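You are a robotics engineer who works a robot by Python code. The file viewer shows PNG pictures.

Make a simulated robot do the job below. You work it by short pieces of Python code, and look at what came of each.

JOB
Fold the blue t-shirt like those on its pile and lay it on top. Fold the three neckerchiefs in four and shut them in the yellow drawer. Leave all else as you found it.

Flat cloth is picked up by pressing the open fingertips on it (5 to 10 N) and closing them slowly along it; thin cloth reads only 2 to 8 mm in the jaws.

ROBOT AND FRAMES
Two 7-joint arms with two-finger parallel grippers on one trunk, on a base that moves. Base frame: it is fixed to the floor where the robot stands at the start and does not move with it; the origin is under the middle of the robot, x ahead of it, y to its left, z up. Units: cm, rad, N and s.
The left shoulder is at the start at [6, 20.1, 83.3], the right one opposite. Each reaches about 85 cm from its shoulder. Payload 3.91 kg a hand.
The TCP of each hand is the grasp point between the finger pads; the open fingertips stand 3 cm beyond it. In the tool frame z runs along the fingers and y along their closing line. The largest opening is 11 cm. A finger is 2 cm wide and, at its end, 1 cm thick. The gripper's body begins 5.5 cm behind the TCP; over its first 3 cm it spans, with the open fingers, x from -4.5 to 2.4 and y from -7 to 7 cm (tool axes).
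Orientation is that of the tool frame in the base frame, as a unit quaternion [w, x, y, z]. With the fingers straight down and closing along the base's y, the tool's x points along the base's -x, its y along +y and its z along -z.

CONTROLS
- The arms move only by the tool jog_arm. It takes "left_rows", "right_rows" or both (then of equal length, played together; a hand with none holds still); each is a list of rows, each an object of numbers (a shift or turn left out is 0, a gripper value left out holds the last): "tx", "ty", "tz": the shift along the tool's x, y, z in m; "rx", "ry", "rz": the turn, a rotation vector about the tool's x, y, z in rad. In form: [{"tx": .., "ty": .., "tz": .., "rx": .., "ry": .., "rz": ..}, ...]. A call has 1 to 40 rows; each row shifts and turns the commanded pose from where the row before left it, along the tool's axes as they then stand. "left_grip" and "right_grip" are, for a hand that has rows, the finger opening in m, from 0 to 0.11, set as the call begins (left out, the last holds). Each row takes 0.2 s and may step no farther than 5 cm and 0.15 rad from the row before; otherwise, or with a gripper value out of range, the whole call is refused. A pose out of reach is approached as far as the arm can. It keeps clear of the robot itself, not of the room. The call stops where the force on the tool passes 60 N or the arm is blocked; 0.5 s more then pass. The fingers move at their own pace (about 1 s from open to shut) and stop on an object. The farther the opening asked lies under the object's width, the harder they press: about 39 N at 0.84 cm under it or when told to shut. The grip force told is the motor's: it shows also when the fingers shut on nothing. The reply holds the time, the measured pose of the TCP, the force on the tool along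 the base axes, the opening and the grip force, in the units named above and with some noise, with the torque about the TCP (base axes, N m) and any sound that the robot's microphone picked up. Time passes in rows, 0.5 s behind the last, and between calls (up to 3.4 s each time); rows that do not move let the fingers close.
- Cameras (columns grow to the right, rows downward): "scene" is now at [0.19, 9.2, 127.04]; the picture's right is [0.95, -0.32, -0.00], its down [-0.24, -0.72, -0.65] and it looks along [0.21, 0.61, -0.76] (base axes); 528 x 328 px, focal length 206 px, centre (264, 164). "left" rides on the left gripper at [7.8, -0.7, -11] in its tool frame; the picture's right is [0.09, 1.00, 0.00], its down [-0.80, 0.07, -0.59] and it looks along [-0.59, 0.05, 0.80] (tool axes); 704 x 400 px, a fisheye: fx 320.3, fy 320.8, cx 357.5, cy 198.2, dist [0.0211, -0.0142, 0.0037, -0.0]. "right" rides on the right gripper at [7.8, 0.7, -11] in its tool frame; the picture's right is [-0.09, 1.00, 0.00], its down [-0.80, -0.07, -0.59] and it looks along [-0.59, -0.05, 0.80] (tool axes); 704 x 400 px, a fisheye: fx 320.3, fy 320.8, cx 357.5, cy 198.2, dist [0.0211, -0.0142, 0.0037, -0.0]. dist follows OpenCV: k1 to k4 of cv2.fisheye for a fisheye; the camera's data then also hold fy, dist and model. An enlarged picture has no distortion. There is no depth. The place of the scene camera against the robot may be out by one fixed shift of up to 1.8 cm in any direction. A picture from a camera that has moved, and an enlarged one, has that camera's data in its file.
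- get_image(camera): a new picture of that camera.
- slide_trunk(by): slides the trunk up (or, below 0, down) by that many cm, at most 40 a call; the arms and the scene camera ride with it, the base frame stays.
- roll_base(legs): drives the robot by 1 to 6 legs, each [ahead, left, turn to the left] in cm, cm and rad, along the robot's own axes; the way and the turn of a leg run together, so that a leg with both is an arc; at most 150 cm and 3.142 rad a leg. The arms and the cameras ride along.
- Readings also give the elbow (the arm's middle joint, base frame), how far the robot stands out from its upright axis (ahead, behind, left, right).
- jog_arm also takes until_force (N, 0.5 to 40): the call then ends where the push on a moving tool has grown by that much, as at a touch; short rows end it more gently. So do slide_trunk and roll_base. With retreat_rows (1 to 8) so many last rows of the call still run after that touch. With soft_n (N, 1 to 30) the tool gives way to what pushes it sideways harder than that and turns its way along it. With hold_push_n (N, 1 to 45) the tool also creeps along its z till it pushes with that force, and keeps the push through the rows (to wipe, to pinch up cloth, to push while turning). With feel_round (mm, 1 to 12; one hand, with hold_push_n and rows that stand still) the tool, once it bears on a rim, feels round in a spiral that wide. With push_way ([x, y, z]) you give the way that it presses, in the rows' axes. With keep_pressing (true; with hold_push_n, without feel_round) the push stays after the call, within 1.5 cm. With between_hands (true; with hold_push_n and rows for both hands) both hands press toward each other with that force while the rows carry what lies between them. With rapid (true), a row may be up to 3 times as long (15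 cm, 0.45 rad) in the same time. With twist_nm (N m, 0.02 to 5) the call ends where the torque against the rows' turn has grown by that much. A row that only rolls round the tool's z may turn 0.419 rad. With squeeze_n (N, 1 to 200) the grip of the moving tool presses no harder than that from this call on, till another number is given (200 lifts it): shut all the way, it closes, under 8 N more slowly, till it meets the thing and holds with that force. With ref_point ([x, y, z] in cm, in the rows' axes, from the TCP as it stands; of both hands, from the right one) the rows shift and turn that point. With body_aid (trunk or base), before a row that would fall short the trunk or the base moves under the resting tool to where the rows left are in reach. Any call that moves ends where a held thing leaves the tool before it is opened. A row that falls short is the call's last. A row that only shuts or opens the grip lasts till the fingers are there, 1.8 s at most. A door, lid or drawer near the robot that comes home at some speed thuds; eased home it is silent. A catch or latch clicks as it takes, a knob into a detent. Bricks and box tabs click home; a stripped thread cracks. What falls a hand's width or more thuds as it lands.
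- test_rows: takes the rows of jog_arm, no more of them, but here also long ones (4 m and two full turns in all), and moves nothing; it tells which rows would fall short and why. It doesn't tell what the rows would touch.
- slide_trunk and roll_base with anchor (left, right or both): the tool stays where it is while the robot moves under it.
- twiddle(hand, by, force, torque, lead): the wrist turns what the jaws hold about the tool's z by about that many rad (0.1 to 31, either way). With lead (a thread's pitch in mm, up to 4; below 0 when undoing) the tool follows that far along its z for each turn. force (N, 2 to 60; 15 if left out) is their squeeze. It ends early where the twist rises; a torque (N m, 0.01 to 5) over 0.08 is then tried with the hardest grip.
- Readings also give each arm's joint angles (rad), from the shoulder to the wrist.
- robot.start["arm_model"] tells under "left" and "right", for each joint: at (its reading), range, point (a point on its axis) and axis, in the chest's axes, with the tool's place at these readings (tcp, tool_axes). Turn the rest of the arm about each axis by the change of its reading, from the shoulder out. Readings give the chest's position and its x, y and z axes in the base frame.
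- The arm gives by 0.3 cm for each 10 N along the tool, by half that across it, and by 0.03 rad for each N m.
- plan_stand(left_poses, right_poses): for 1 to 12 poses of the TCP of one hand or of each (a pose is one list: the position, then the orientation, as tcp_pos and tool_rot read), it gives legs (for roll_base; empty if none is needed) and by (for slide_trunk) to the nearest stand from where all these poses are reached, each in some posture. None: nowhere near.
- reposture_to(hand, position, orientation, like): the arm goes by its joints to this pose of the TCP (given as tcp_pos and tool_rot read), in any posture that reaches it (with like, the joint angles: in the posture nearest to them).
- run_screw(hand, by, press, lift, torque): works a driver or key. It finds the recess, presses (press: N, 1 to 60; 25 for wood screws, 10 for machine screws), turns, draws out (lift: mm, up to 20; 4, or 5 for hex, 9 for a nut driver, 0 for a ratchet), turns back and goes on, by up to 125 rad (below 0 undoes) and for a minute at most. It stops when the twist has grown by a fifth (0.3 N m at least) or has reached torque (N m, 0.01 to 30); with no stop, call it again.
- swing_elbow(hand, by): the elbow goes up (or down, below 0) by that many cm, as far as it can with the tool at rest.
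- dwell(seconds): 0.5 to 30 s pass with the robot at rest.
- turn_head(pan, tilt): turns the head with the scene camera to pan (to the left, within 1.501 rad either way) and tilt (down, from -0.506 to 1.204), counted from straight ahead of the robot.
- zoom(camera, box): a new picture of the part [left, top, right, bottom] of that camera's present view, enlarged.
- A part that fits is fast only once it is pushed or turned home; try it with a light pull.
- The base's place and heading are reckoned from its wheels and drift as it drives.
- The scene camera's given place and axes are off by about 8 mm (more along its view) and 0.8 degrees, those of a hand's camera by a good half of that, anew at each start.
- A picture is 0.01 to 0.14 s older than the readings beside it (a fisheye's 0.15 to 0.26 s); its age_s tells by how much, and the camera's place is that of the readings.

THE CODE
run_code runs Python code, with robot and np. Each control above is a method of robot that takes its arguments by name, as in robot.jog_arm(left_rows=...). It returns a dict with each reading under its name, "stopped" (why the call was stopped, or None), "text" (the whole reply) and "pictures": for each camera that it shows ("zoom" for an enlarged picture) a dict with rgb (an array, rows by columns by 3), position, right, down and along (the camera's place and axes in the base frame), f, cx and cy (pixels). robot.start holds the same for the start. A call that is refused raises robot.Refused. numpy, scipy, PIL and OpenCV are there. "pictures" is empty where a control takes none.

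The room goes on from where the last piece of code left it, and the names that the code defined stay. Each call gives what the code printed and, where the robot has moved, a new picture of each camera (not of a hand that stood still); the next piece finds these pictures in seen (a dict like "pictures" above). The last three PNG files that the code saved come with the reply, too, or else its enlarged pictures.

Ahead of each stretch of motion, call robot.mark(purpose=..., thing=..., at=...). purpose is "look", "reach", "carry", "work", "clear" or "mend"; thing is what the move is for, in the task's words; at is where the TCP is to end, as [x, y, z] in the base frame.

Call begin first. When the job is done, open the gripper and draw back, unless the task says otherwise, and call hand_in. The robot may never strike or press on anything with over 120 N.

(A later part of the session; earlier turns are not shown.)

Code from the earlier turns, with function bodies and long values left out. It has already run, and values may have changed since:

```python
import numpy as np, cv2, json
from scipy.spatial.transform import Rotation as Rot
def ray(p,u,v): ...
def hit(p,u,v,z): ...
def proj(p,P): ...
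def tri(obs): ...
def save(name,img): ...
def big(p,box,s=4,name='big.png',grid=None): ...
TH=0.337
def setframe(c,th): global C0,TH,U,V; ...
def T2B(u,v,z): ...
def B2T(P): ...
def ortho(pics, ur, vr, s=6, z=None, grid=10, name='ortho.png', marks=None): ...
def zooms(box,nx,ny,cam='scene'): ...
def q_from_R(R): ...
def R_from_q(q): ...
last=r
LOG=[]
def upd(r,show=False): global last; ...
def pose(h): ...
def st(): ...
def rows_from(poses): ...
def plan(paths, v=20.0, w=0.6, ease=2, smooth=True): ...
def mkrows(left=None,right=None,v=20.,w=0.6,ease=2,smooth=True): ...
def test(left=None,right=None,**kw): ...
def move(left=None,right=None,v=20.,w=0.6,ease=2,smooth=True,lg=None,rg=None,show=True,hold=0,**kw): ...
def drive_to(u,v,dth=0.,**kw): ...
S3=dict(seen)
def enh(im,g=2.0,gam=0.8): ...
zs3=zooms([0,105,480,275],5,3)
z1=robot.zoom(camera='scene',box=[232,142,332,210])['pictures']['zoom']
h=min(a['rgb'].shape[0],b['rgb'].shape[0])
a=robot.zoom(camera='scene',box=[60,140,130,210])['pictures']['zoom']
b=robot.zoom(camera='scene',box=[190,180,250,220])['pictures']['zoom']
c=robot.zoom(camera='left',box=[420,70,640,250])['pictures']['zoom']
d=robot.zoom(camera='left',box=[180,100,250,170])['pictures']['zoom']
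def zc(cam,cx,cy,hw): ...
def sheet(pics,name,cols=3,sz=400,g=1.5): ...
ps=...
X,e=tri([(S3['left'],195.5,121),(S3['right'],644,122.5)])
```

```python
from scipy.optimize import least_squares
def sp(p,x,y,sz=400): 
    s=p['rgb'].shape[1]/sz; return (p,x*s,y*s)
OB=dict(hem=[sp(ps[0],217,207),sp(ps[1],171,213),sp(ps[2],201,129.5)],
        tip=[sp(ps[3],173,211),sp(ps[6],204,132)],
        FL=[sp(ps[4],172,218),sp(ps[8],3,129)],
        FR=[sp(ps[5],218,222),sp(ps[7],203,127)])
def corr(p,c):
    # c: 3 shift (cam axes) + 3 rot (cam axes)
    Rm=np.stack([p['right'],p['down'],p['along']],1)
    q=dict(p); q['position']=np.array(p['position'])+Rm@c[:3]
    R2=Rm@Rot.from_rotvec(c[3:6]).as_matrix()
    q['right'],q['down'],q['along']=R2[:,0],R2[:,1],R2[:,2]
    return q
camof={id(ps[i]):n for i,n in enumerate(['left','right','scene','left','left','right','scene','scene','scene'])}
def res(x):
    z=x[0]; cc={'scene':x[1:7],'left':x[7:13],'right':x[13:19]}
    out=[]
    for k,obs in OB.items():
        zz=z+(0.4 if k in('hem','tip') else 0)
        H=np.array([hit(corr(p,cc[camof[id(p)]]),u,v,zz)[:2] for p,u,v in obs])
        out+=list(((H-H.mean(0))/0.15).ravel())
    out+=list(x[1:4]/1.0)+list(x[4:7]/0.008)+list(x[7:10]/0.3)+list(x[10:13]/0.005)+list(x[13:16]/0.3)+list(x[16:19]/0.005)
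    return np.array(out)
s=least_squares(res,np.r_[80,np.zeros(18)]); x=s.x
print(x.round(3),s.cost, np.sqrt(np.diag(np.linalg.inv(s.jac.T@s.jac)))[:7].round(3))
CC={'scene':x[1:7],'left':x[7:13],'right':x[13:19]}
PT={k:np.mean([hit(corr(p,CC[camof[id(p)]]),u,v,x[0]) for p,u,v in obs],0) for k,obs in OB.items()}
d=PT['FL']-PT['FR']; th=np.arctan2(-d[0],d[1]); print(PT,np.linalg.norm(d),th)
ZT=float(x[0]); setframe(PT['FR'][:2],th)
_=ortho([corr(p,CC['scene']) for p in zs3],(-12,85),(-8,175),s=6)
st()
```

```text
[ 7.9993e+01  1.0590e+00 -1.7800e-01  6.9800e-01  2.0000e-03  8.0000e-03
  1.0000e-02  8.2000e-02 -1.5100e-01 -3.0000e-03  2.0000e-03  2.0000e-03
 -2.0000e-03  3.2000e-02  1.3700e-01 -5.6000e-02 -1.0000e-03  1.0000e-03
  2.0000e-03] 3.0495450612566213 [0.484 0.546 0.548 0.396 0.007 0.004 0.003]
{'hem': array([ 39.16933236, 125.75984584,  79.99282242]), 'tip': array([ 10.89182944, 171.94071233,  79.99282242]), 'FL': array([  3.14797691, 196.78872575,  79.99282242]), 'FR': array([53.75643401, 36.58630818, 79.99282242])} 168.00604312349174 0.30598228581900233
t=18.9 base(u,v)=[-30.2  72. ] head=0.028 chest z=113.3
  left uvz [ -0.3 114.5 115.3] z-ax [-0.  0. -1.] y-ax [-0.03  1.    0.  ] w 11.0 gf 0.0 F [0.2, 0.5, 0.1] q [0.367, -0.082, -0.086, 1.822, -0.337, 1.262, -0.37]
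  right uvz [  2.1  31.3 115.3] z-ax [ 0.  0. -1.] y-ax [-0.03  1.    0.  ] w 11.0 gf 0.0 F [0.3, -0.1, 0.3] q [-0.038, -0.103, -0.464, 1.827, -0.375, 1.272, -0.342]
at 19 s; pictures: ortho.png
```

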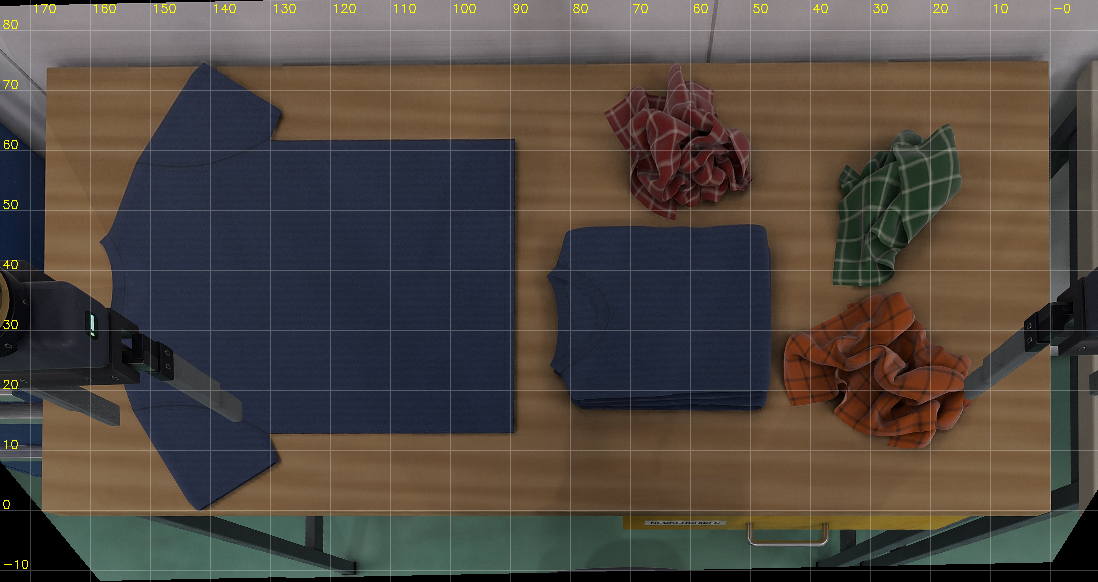

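```python
def RT(yaw=0.,tilt=0.,roll=0.):
    # fingers down, closing along v, then tilt (fingers toward +u), then yaw about vertical
    return Rot.from_rotvec([0,0,TH+yaw]).as_matrix()@Rot.from_rotvec([0,-tilt,0]).as_matrix()@Rot.from_rotvec([roll,0,0]).as_matrix()@np.diag([-1.,1,-1])
def stand_of(o):
    if o.get('legs') is None: return None
    x,y,t=last['robot x, y, heading']
    for a,l,f in o['legs']:
        k=1 if abs(f)<1e-6 else np.sin(f/2)/(f/2); m=t+f/2
        x+=k*(a*np.cos(m)-l*np.sin(m)); y+=k*(a*np.sin(m)+l*np.cos(m)); t+=f
    return B2T([x,y,0])[:2].round(1),round(t-TH,2),o['by']
for u in [50,55,60,65,70,75]:
    o=robot.plan_stand(left_poses=[list(T2B(u,135,83))+list(q_from_R(RT()))],right_poses=[list(T2B(u,92,83))+list(q_from_R(RT()))])
    print(u,stand_of(o))
ps=[zc('left',45,140,25),zc('right',612,150,25),zc('scene',247,200,22),
    zc('left',168,175,25),zc('right',465,140,25),zc('scene',320,200,22),
    zc('left',145,142,25),zc('scene',245,158,22),zc('scene',312,152,22)]
sheet(ps,'a.png',g=2.0)
```

```text
50 (array([-0.9, 95.3]), np.float64(0.03), 0.0)
55 (array([ 6.8, 88. ]), np.float64(0.03), 0.0)
60 (array([  6.4, 103. ]), np.float64(0.03), 0.0)
65 (array([  6.2, 110.5]), np.float64(0.03), 0.0)
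70 (array([  6.2, 110.5]), np.float64(0.03), 0.0)
75 None
at 19 s; pictures: scene, a.png
```

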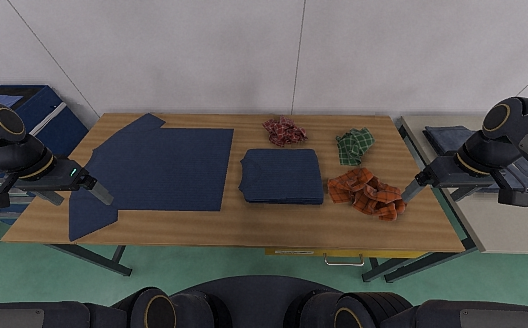

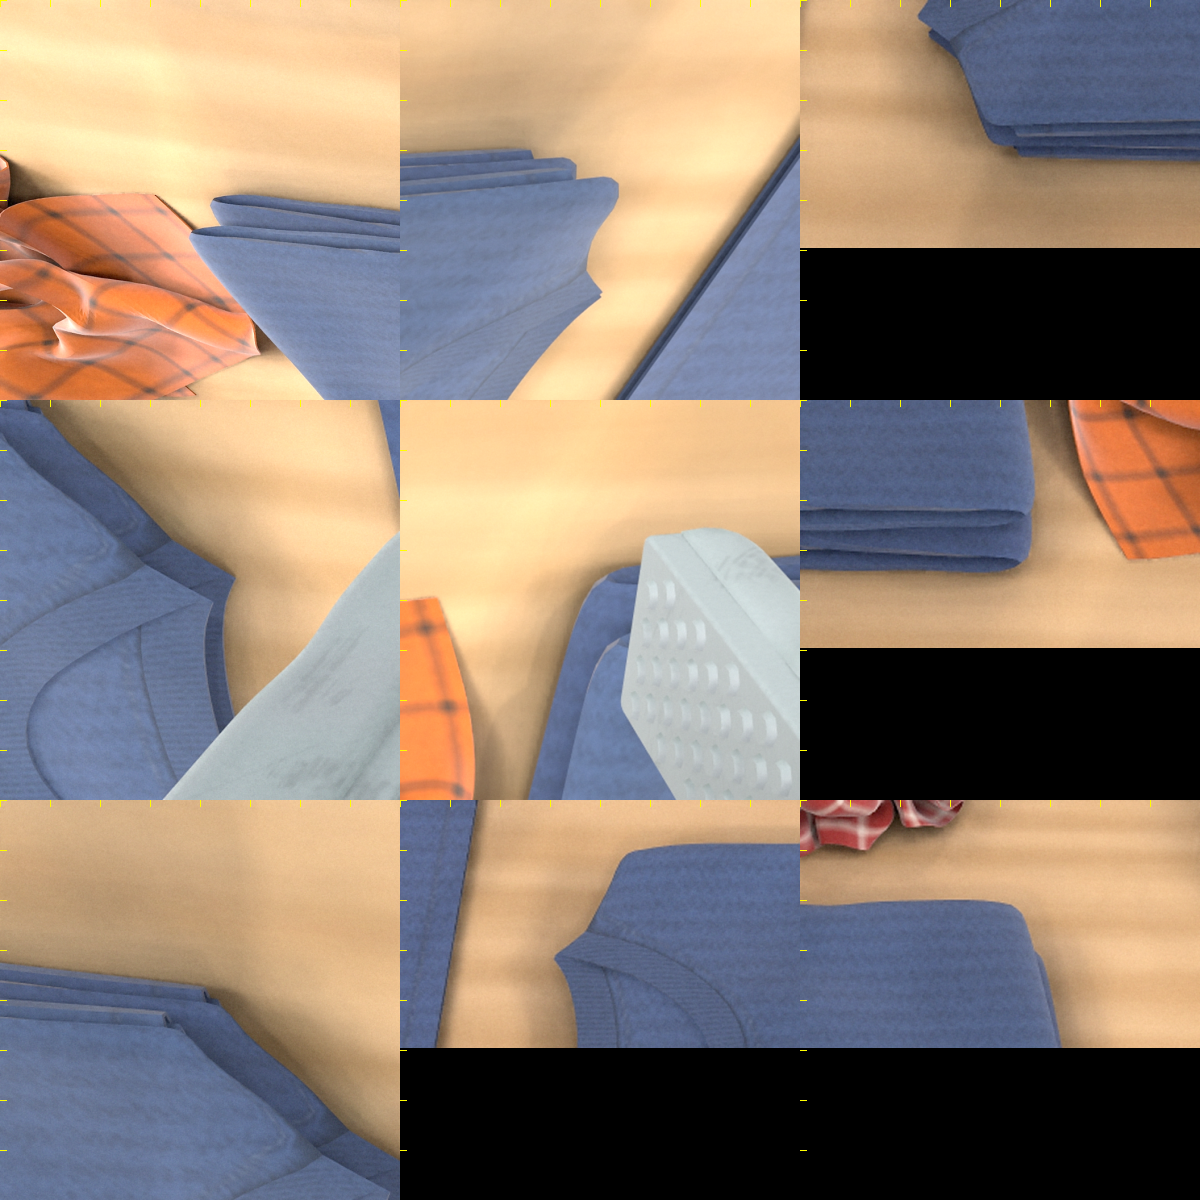

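```python
cams=['left','right','scene','left','right','scene','left','scene','scene']
pc=[corr(p,CC[c]) for p,c in zip(ps,cams)]
X,e=tri([sp(pc[3],212,203),sp(pc[1],202,294),sp(pc[2],118,17)]);print('collar pt',B2T(X).round(1),np.round(e,2))
X2,e=tri([sp(pc[0],191,232),sp(pc[4],218,243),sp(pc[5],231,110)]);print('fold near',B2T(X2).round(1),np.round(e,2))
X3,e=tri([sp(pc[6],180,227),sp(pc[1],217,181),sp(pc[2],187,124)]);print('shoulder near',B2T(X3).round(1),np.round(e,2))
zp=X[2]
print('far shoulder',B2T(hit(*sp(pc[7],226,54),zp)).round(1),'far collar',B2T(hit(*sp(pc[7],155,158),zp)).round(1),'far fold',B2T(hit(*sp(pc[8],220,106),X2[2])).round(1))
_=ortho([corr(p,CC['scene']) for p in zs3],(10,55),(38,92),s=16,z=zp,grid=5)
AM=robot.start['arm_model']
def fk(h,q,allp=False):
    m=AM[h]; R=np.eye(3); t=np.zeros(3); pts=[];axs=[]
    for i in range(7):
        a=np.array(m['axis'][i]); a=a/np.linalg.norm(a); p=np.array(m['point'][i])
        pts.append(R@p+t); axs.append(R@a)
        Ri=Rot.from_rotvec(a*(q[i]-m['at'][i])).as_matrix()
        t=R@(p-Ri@p)+t; R=R@Ri
    P=R@np.array(m['tcp'])+t; Ro=R@np.array(m['tool_axes']).T
    return (P,Ro,np.array(pts),np.array(axs)) if allp else (P,Ro)
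def chest(base=None,cz=None):
    if base is None: return np.array(last['chest position']),np.array(last['chest axes']).T
    return T2B(base[0],base[1],cz if cz else last['chest position'][2]),Rot.from_rotvec([0,0,TH+(base[2] if len(base)>2 else 0)]).as_matrix()
def ik(h,P,R,q0,ch,it=60):
    c,Rc=ch; Pt=Rc.T@(P-c); Rt=Rc.T@R; q=np.array(q0,float); rg=np.array(AM[h]['range'])
    for i in range(it):
        p,Ro,pts,axs=fk(h,q,True)
        e=np.r_[(Pt-p)/30,Rot.from_matrix(Rt@Ro.T).as_rotvec()]
        if np.linalg.norm(e)<1e-3: break
        J=np.vstack([np.cross(axs,p-pts).T/30,axs.T])
        dq=J.T@np.linalg.solve(J@J.T+1e-3*np.eye(6),e)
        n=np.abs(dq).max(); 
        if n>0.3: dq*=0.3/n
        q=np.clip(q+dq,rg[:,0]+0.03,rg[:,1]-0.03)
    return q,np.linalg.norm(e[:3])*30,np.linalg.norm(e[3:])
c,Rc=chest()
for h in('left','right'):
    P,R=fk(h,last[h+'_joint angles']); print(c+Rc@P,last[h+'_tcp_pos'])
```

```text
collar pt [22.8 83.  82.3] [0.06 0.02 0.07]
fold near [17.8 48.3 83.6] [0.04 0.1  0.09]
shoulder near [16.5 79.1 83.7] [0.14 0.18 0.14]
far shoulder [44.3 80.4 82.3] far collar [37.1 83.5 82.3] far fold [43.9 48.5 83.6]
[ 18.89697933 145.54258375 115.31880803] [19.0, 145.64, 115.27]
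[ 46.24448303  66.94721638 115.29913887] [46.33, 67.08, 115.27]
at 19 s; pictures: ortho.png
```

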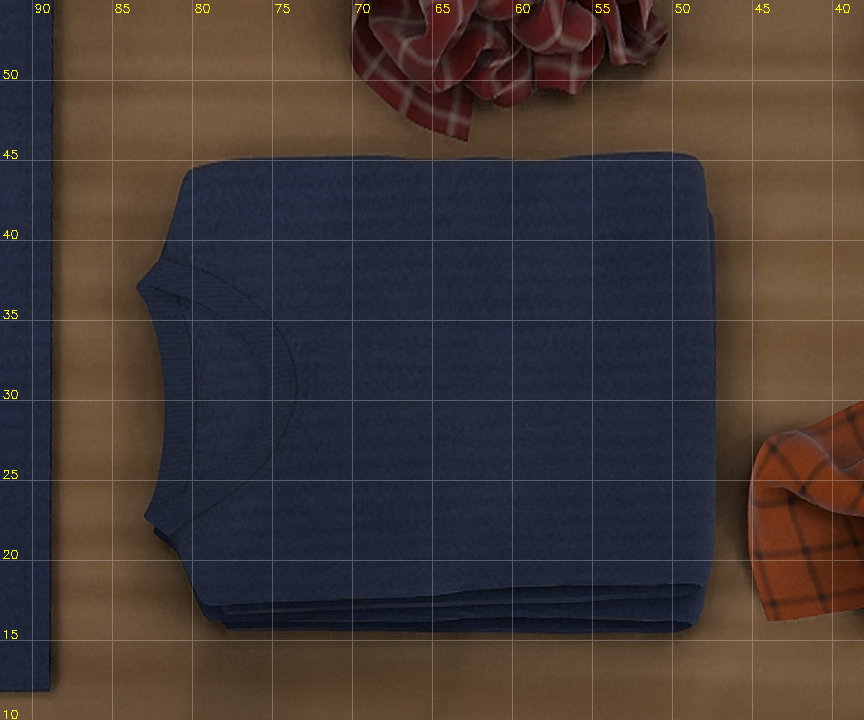

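```python
robot.mark(purpose='reach',thing='blue t-shirt',at=list(T2B(4,141.8,83)))
drive_to(-26,118)
def look(box=(0,60,528,300),nx=5,ny=4):
    zs=zooms(list(box),nx,ny)
    return [corr(p,CC['scene']) for p in zs]
Z=look()
_=ortho(Z,(-12,82),(60,175),s=9,grid=5)
```

```text
leg [ 4.8900e+00  4.5981e+01 -2.8000e-02]
t=21.7 base(u,v)=[-26.  117.6] head=0.009 chest z=113.3
  left uvz [  4.8 159.5 115.3] z-ax [-0.  0. -1.] y-ax [-0.01  1.    0.  ] w 11.0 gf 0.1 F [0.2, 0.2, 0.1] q [0.367, -0.082, -0.086, 1.822, -0.337, 1.262, -0.37]
  right uvz [  5.4  76.4 115.2] z-ax [ 0.  0. -1.] y-ax [-0.01  1.    0.  ] w 11.0 gf 0.1 F [-0.1, -0.1, 0.4] q [-0.038, -0.103, -0.464, 1.827, -0.375, 1.271, -0.34]
at 22 s; pictures: scene, right, left, ortho.png
```

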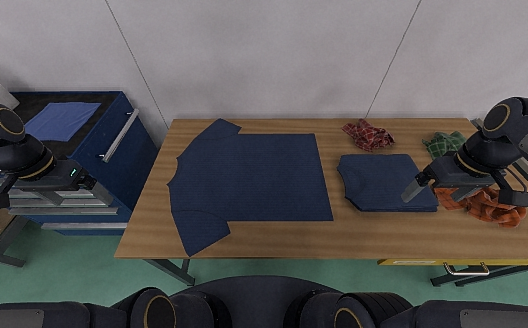

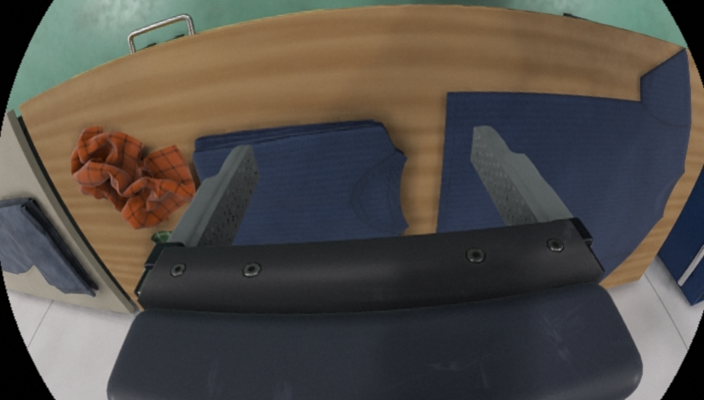

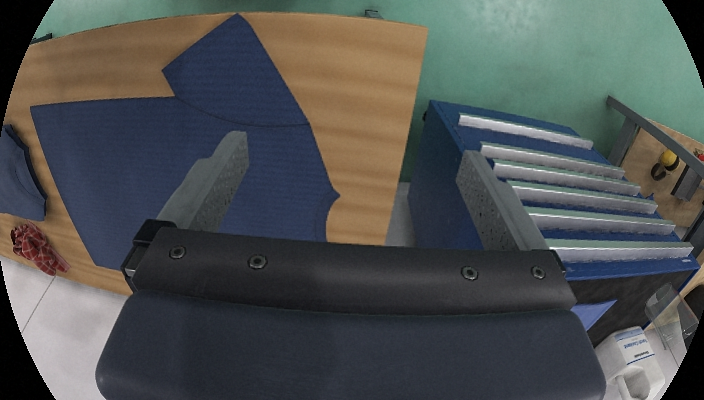

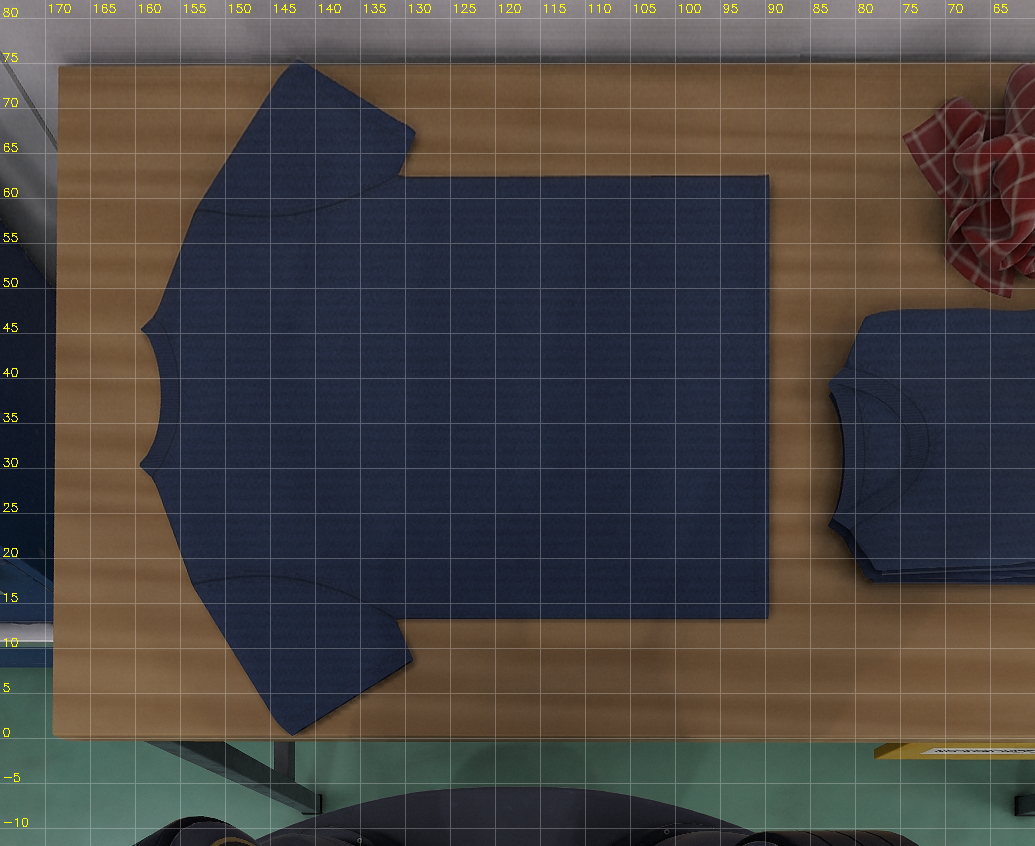

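```python
pi=np.pi
RL=RT(pi/2); RR=RT(-pi/2)
L0=(4.3,142.8); R0=(16.8,91.8)
test(left=[(T2B(*L0,90),RL),(T2B(*L0,83),RL),(T2B(23,142.8,101),RL),(T2B(44,142.8,84),RL)],
     right=[(T2B(*R0,90),RR),(T2B(*R0,83),RR),(T2B(23,91.8,89),RR),(T2B(30,91.8,84),RR)])
```

```text
TEST(34 rows): every row is in reach
at 22 s; pictures: scene
```

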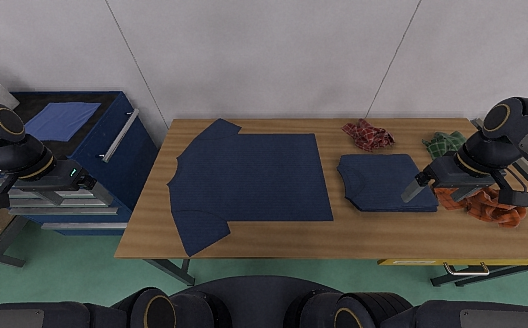

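```python
robot.mark(purpose='reach',thing='blue t-shirt',at=list(T2B(*L0,83)))
move(left=[(T2B(*L0,86.5),RL)],right=[(T2B(*R0,86.5),RR)],lg=4.5,rg=4.5)
def tips(h):
    p,R=pose(h); w=last[h+'_width']; out=[]
    for sy in(-1,1):
        out.append([p+R@np.array([sx,sy*(w/2+t),3.]) for sx,t in((1,0),(-1,0),(-1,1),(1,1))])
    return np.array(out)
def handview(hs=('left','right'),box=None,name='hand.png',g=1.8,z=None,extra=None):
    ims=[];out={}
    for h in hs:
        p=robot.zoom(camera=h,box=box or [230,20,490,280])['pictures']['zoom']; p=corr(p,CC[h]); out[h]=p
        im=enh(p['rgb'],g).copy()
        for f in tips(h):
            q=proj(p,f); cv2.polylines(im,[np.round(q).astype(np.int32)],True,(255,0,0),1)
            if z is not None:
                zz=pose(h)[1][:,2]; f2=f+np.outer((z-f[:,2])/zz[2],zz)
                cv2.polylines(im,[np.round(proj(p,f2)).astype(np.int32)],True,(0,255,0),1)
        ims.append(im)
    save(name,np.hstack(ims)); return out
HV=handview(z=ZT+0.3)
```

```text
> left joints allow a turn about the tool's z of: [5.76, -2.967]
  > right joints allow a turn about the tool's z of: [2.618, -5.411]
t=26.0 base(u,v)=[-26.  117.6] head=0.009 chest z=113.3
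  left uvz [  4.4 142.8  86.5] z-ax [ 0. -0. -1.] y-ax [-1. -0. -0.] w 4.55 gf 0.1 F [0.0, -0.1, 0.2] q [-0.148, 0.726, -0.461, 2.339, -0.654, 0.068, 2.019]
  right uvz [16.9 91.8 86.5] z-ax [-0.   -0.01 -1.  ] y-ax [ 1.  0. -0.] w 4.45 gf 0.0 F [-0.1, -0.1, 0.5] q [-0.176, 0.843, -0.501, 1.918, 0.045, 0.387, 1.375]
at 26 s; pictures: scene, right, left, hand.png
```

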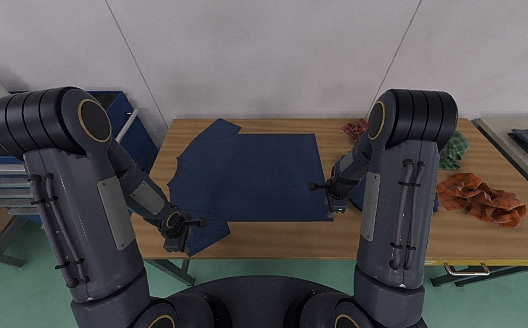

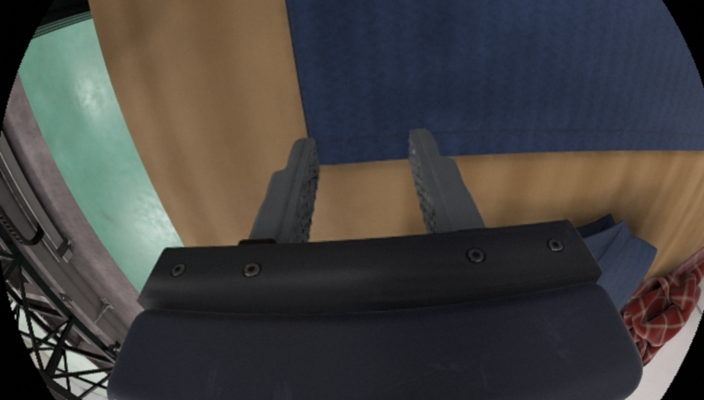

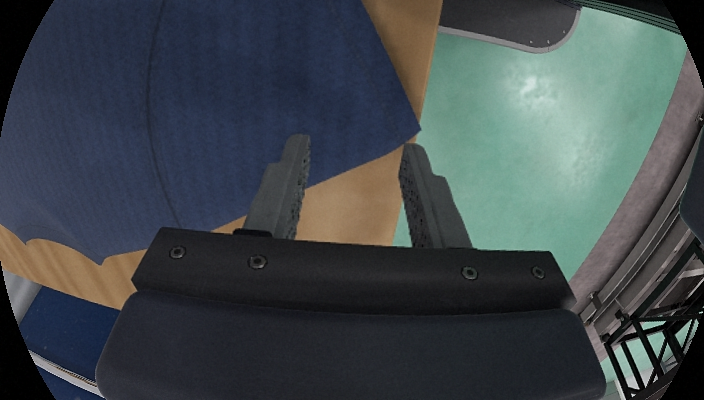

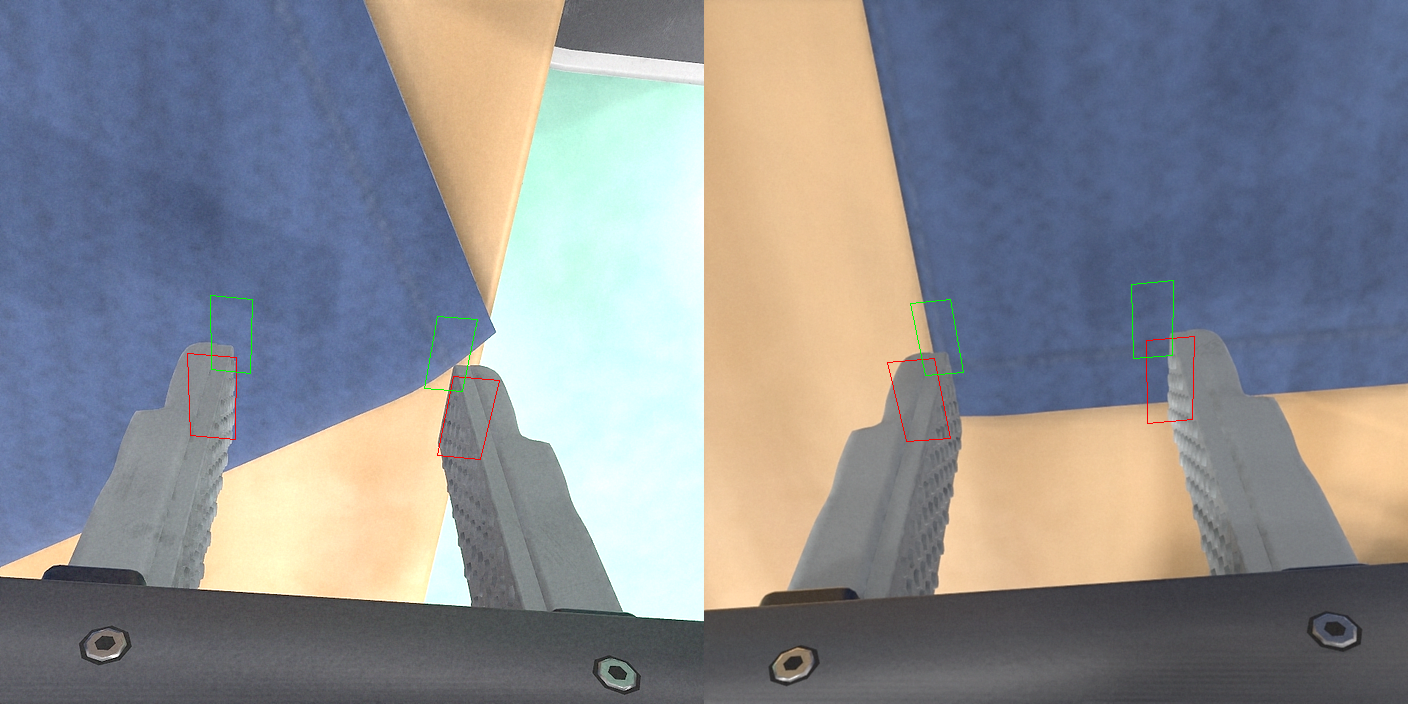

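```python
L0=(4.8,142.3); R0=(17.4,91.7)
move(left=[(T2B(*L0,84.0),RL)],right=[(T2B(*R0,84.0),RR)],v=8,show=False)
def still(hs,n): return {h+'_rows':[{'tx':0.0}]*n for h in hs}
r=upd(robot.jog_arm(**still(('left','right'),6),hold_push_n=7),show=True)
print(r['text'])
```

```text
> left joints allow a turn about the tool's z of: [6.283, -4.363]
  > right joints allow a turn about the tool's z of: [2.618, -5.411]
  > left joints allow a turn about the tool's z of: [6.109, -3.142]
  > right joints allow a turn about the tool's z of: [2.618, -5.411]
t=28.7 base(u,v)=[-26.  117.6] head=0.009 chest z=113.3
  left uvz [  4.7 142.3  83.2] z-ax [ 0. -0. -1.] y-ax [-1.   -0.01 -0.  ] w 4.55 gf 0.2 F [1.6, 0.4, 7.6] q [-0.157, 0.881, -0.487, 2.295, -0.621, -0.044, 2.03]
  right uvz [17.4 91.7 83.2] z-ax [ 0.  0. -1.] y-ax [1. 0. 0.] w 4.45 gf 0.1 F [-1.0, -1.1, 9.5] q [-0.106, 0.93, -0.456, 1.874, 0.065, 0.323, 1.351]
clock: 28.7
left_tcp_pos: [15.4, 173.7, 83.23]
left_tool_rot: [-0.001, 0.808, -0.589, 0.002]
left_wrist_force: [1.6, 0.4, 7.6]
left_mean force: [0.52, 0.14, 2.3]
left_ft_torque: [-0.03, 0.11, 0.02]
left_width: 4.55
left_grip_force: 0.2
left_joint angles: [-0.157, 0.881, -0.487, 2.295, -0.621, -0.044, 2.03]
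left_elbow: [16.3, 173.4, 135.0]
right_tcp_pos: [42.72, 129.28, 83.22]
right_tool_rot: [0.0, 0.591, 0.807, 0.003]
right_wrist_force: [-1.0, -1.1, 9.5]
right_mean force: [-0.21, -0.2, 2.34]
right_ft_torque: [0.04, -0.04, 0.0]
right_width: 4.45
right_grip_force: 0.1
right_joint angles: [-0.106, 0.93, -0.456, 1.874, 0.065, 0.323, 1.351]
right_elbow: [32.4, 128.1, 133.3]
left joints allow a turn about the tool's z of: [6.109, -3.142]
right joints allow a turn about the tool's z of: [2.618, -5.411]
trunk travel left (down, up): [-57.7, 1.3]
robot x, y, heading: [-6.43, 140.87, 0.315]
stands out: [49.0, 29.0, 29.0, 31.0]
chest position: [-6.28, 141.09, 113.35]
chest axes: [[0.9504, 0.3111, -0.0016], [-0.3111, 0.9504, 0.0001], [0.0015, 0.0004, 1.0]]
head pan, tilt: [0.002, 0.901]
at 29 s; pictures: scene, right, left
```

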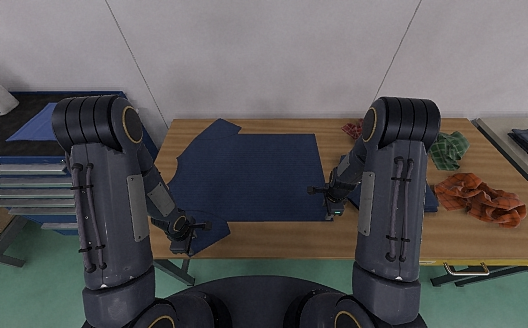

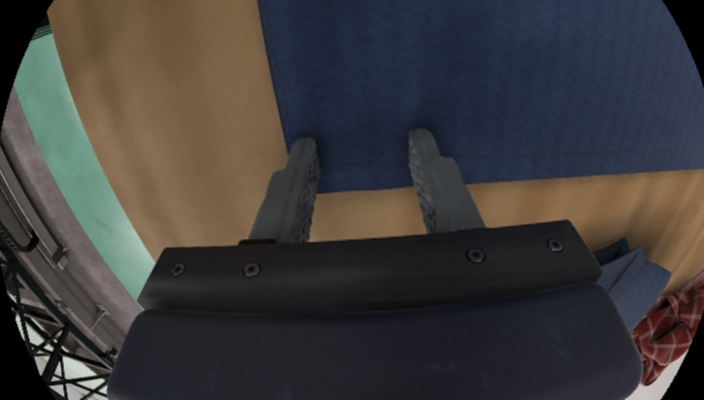

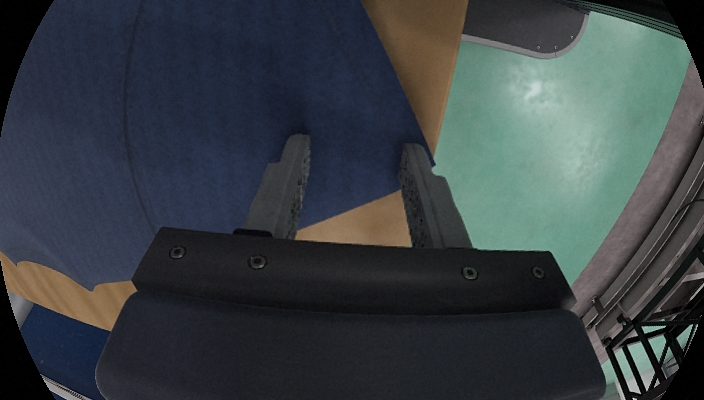

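```python
r=upd(robot.jog_arm(**still(('left','right'),8),hold_push_n=7,left_grip=0.0,right_grip=0.0,squeeze_n=30),show=True)
HV=handview()
```

```text
> left joints allow a turn about the tool's z of: [6.109, -3.142]
  > right joints allow a turn about the tool's z of: [2.618, -5.411]
t=32.1 base(u,v)=[-26.  117.6] head=0.009 chest z=113.3
  left uvz [  4.8 142.3  83.3] z-ax [ 0. -0. -1.] y-ax [-1. -0. -0.] w 0.35 gf 36.3 F [0.4, 0.2, 4.3] q [-0.155, 0.878, -0.482, 2.293, -0.618, -0.037, 2.025]
  right uvz [17.5 91.8 83.2] z-ax [ 0.01  0.   -1.  ] y-ax [1.   0.   0.01] w 0.42 gf 30.4 F [1.0, 0.0, 7.9] q [-0.108, 0.929, -0.457, 1.873, 0.066, 0.323, 1.349]
at 32 s; pictures: scene, right, left, hand.png
```

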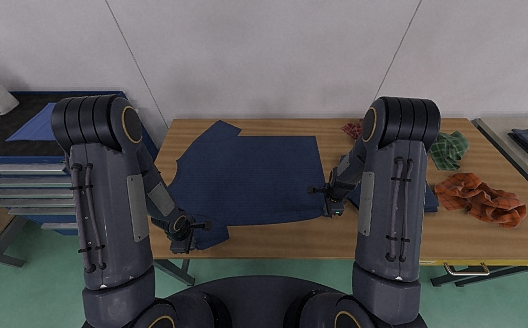

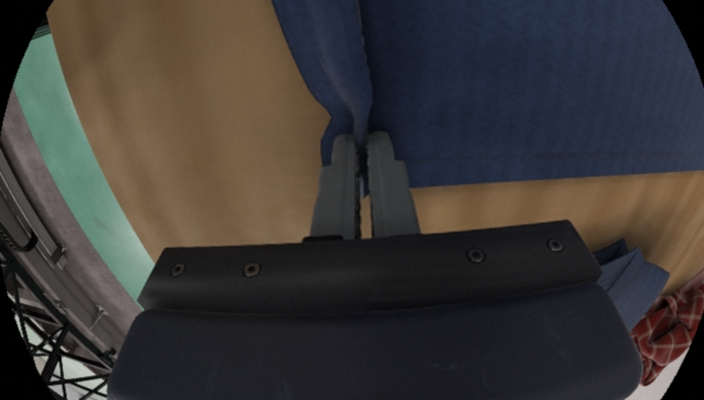

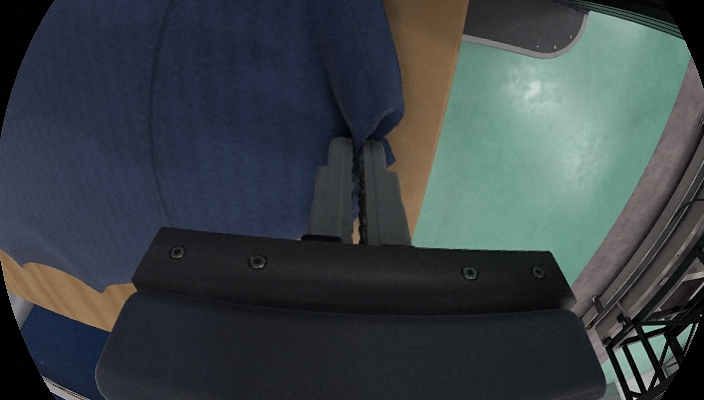

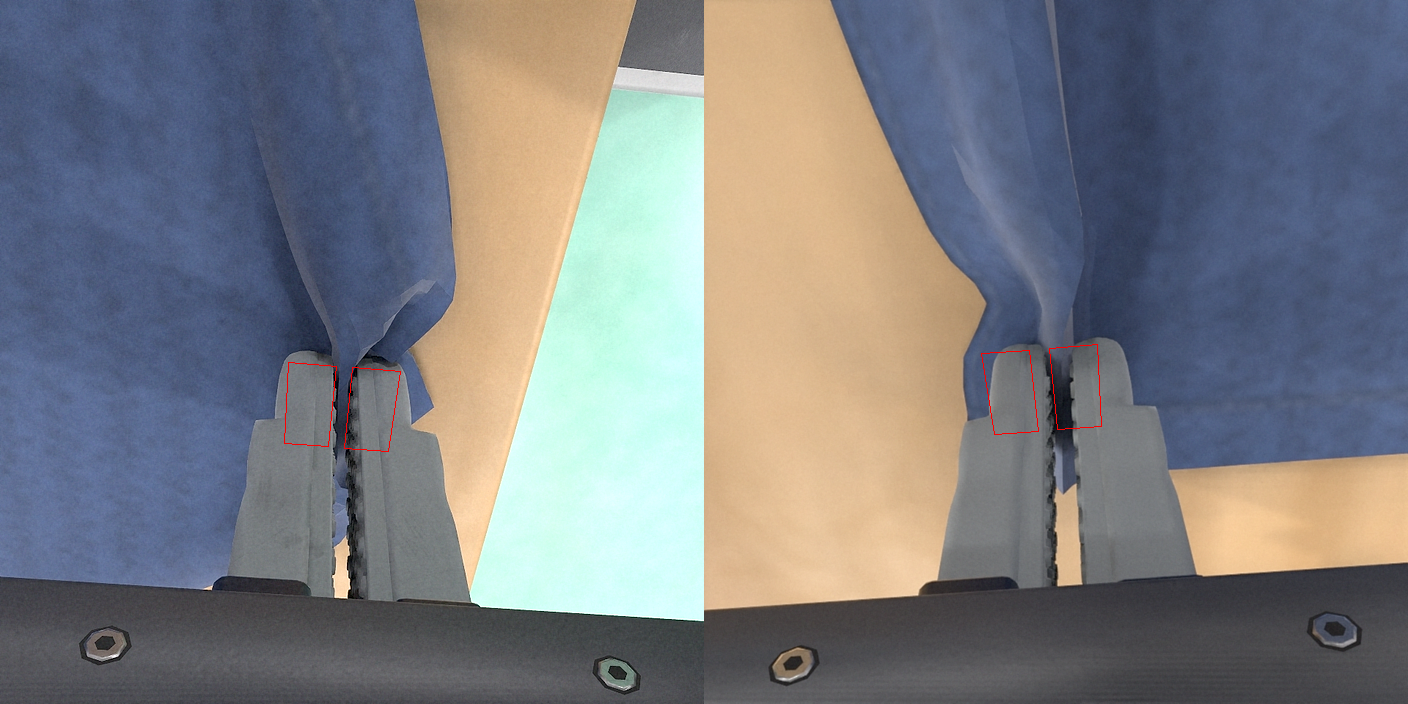

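```python
import os
def quiet_upd():
    pass
_old=upd
def upd(r,show=False):
    global last
    last=r; LOG.append({k:v for k,v in r.items() if k not in('pictures',)})
    if r.get('stopped'): print('STOPPED:',r['stopped'])
    for line in r['text'].split('\n'):
        key=line.split(':')[0]
        if 'joints allow a turn' in key: continue
        if not (key.startswith('left_') or key.startswith('right_') or key in('clock','trunk travel left (down, up)','robot x, y, heading','stands out','chest position','chest axes','head pan, tilt')): print('  >',line)
    if show: st()
    return r
Z=look((130,105,370,275),3,3)
_=ortho(Z,(-4,80),(80,170),s=10,grid=5)
```

```text
at 32 s; pictures: ortho.png
```

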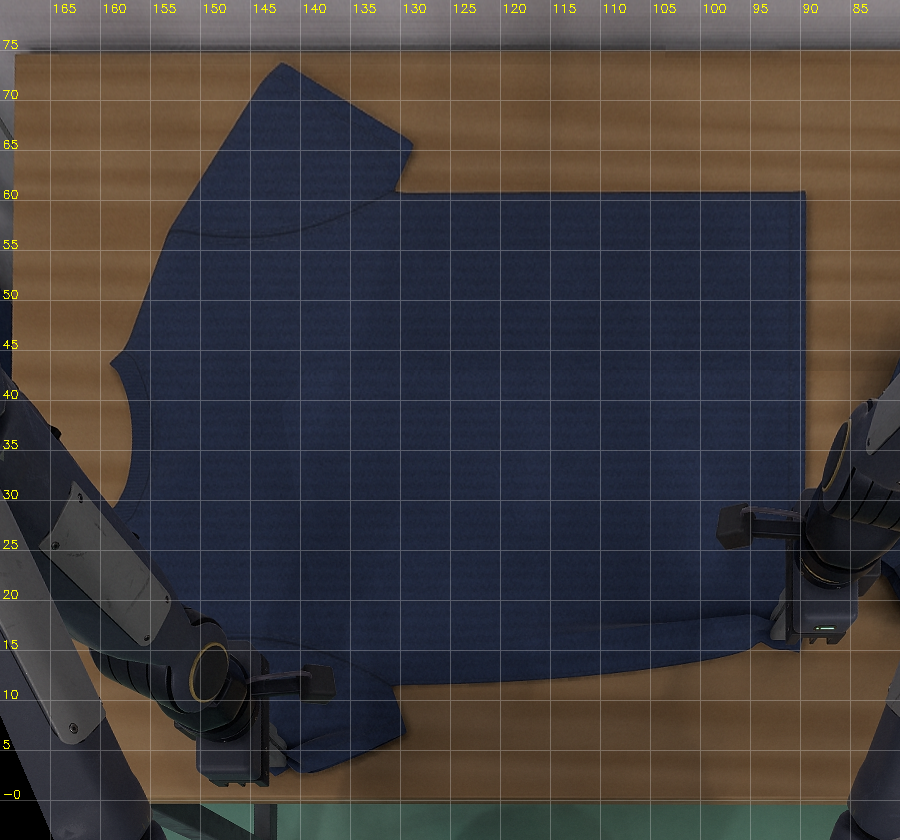

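```python
ZC=83.2
robot.mark(purpose='work',thing='blue t-shirt',at=list(T2B(40.6,142.3,ZC+1.5)))
LP=[(8,5),(13,11),(19,16),(25,19),(31,16.5),(36,10.5),(39.5,4.5),(40.6,1.6)]
RP=[(18.5,2),(20,4.5),(22.5,7),(25.5,8.5),(27.3,7),(28,4.5),(28,2.5),(27.9,1.6)]
move(left=[(T2B(u,142.3,ZC+h),RL) for u,h in LP[:5]],right=[(T2B(u,91.7,ZC+h),RR) for u,h in RP[:5]],v=14)
z=robot.zoom(camera='scene',box=[150,110,360,250])['pictures']['zoom']
save('a.png',enh(cv2.resize(z['rgb'],None,fx=2,fy=2,interpolation=cv2.INTER_CUBIC),2.2))
```

```text
t=35.7 base(u,v)=[-26.  117.6] head=0.009 chest z=113.4
  left uvz [ 31.  142.3  99.4] z-ax [ 0.  0. -1.] y-ax [-1.  0. -0.] w 0.35 gf 36.2 F [0.3, 0.2, -0.1] q [-0.028, 0.798, -0.089, 1.316, -0.335, 1.04, 1.693]
  right uvz [27.3 91.7 89.8] z-ax [-0.01  0.   -1.  ] y-ax [ 1.    0.   -0.01] w 0.4 gf 30.1 F [-0.3, 0.6, 0.1] q [-0.168, 0.927, -0.496, 1.511, 0.07, 0.723, 1.388]
at 36 s; pictures: scene, right, left, a.png
```

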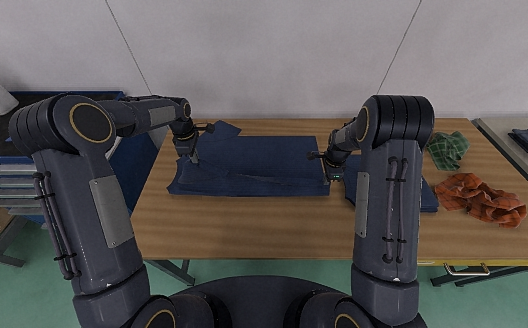

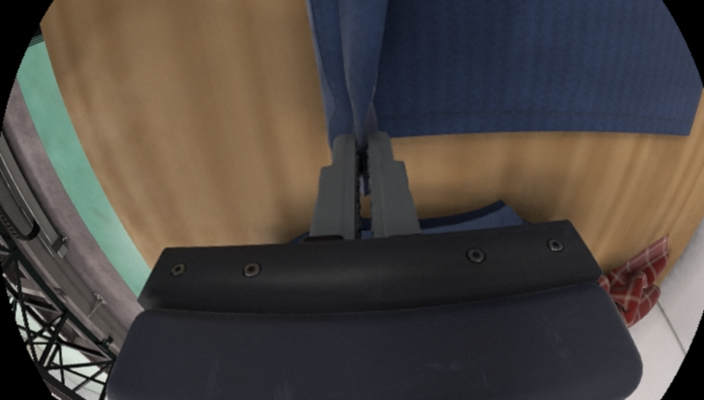

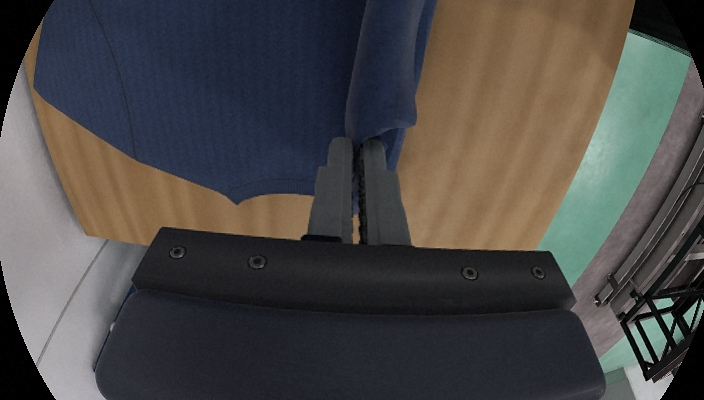

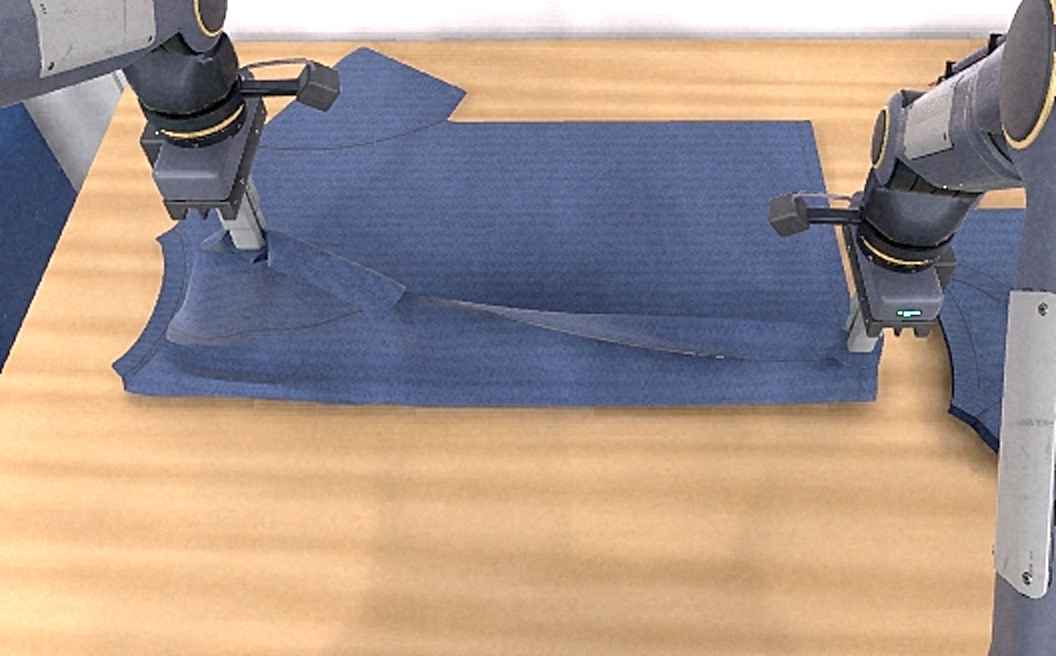

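```python
move(left=[(T2B(u,142.3,ZC+h),RL) for u,h in LP[5:]],right=[(T2B(u,91.7,ZC+h),RR) for u,h in RP[5:]],v=12)
def shot(box,name='a.png',g=2.2,s=2):
    z=robot.zoom(camera='scene',box=list(box))['pictures']['zoom']
    save(name,enh(cv2.resize(z['rgb'],None,fx=s,fy=s,interpolation=cv2.INTER_CUBIC),g)); return corr(z,CC['scene'])
z=shot([150,110,360,240])
Z=look((130,105,370,275),3,3)
_=ortho(Z,(5,80),(80,170),s=10,grid=5)
```

```text
t=39.4 base(u,v)=[-26.  117.6] head=0.009 chest z=113.4
  left uvz [ 40.6 142.3  84.9] z-ax [-0.  0. -1.] y-ax [-1.   -0.01  0.  ] w 0.35 gf 35.9 F [0.3, -0.3, 0.3] q [0.072, 1.34, -0.091, 0.688, -0.295, 1.1, 1.607]
  right uvz [27.9 91.7 84.8] z-ax [ 0.01 -0.01 -1.  ] y-ax [ 1.   -0.    0.01] w 0.4 gf 30.1 F [0.0, 0.2, 0.7] q [-0.119, 1.042, -0.475, 1.471, 0.093, 0.628, 1.388]
at 40 s; pictures: scene, right, left, a.png, ortho.png
```

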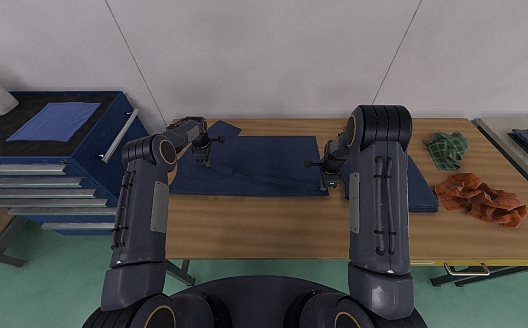

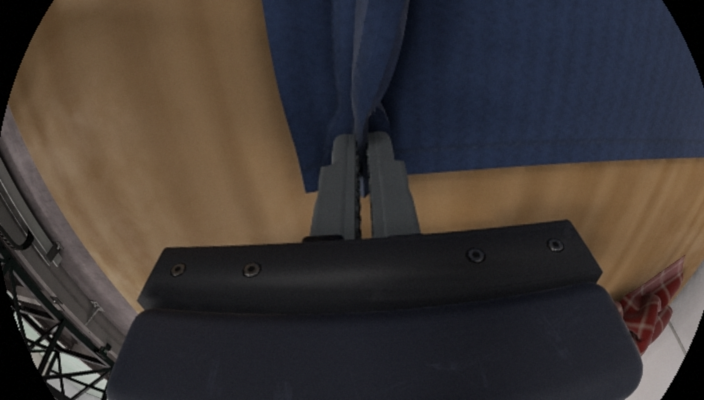

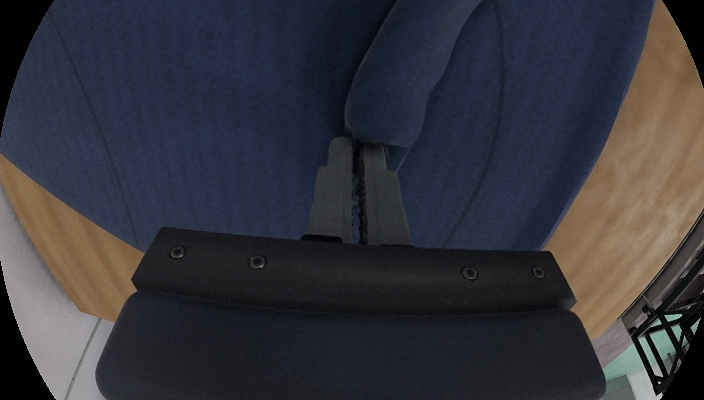

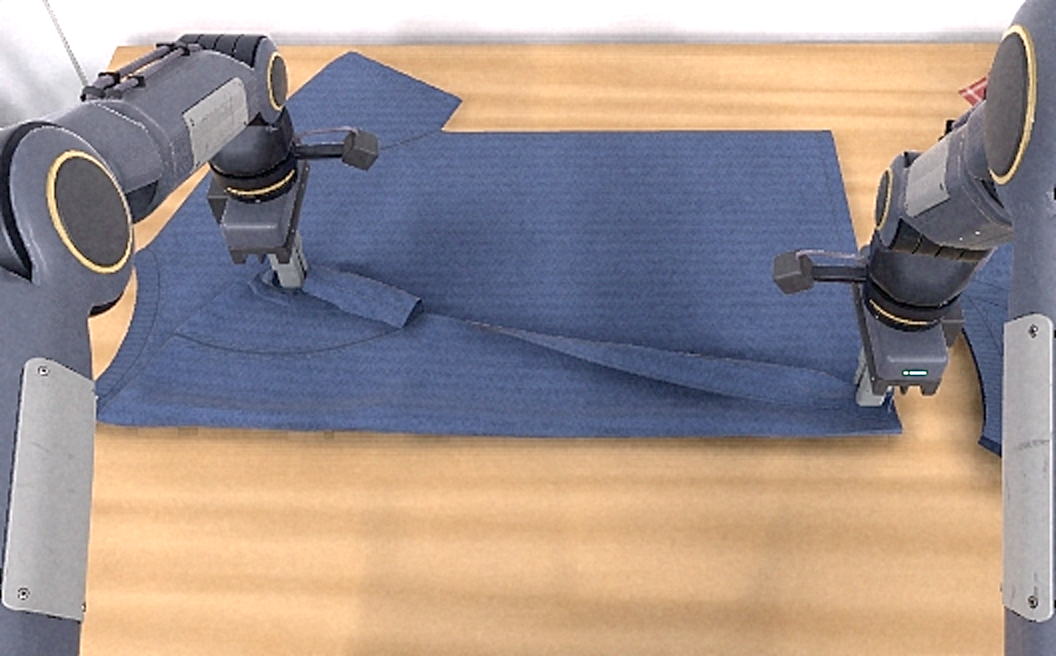

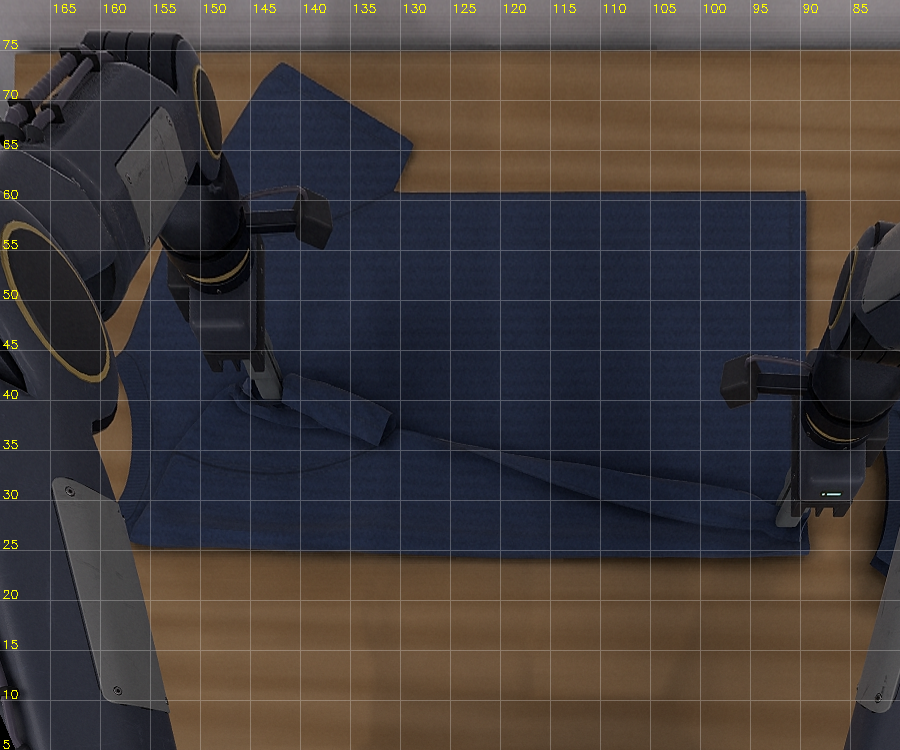

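```python
move(left=[(T2B(38.3,142.3,ZC+3.5),RL),(T2B(37.0,142.3,ZC+1.5),RL)],right=[(T2B(26.8,91.7,ZC+2.2),RR),(T2B(26.2,91.7,ZC+1.3),RR)],v=8)
Z=look((130,105,370,275),3,3)
_=ortho(Z,(5,80),(80,170),s=10,grid=5)
```

```text
t=41.4 base(u,v)=[-26.  117.6] head=0.009 chest z=113.3
  left uvz [ 36.9 142.4  84.7] z-ax [-0.   -0.01 -1.  ] y-ax [-1.  0.  0.] w 0.35 gf 36.3 F [0.1, 0.1, 0.8] q [0.079, 1.216, -0.075, 0.965, -0.337, 0.951, 1.651]
  right uvz [26.2 91.7 84.5] z-ax [-0.01  0.   -1.  ] y-ax [ 1.   -0.   -0.01] w 0.4 gf 29.9 F [0.2, 0.6, 0.8] q [-0.115, 1.021, -0.469, 1.531, 0.096, 0.597, 1.374]
at 41 s; pictures: scene, right, left, ortho.png
```

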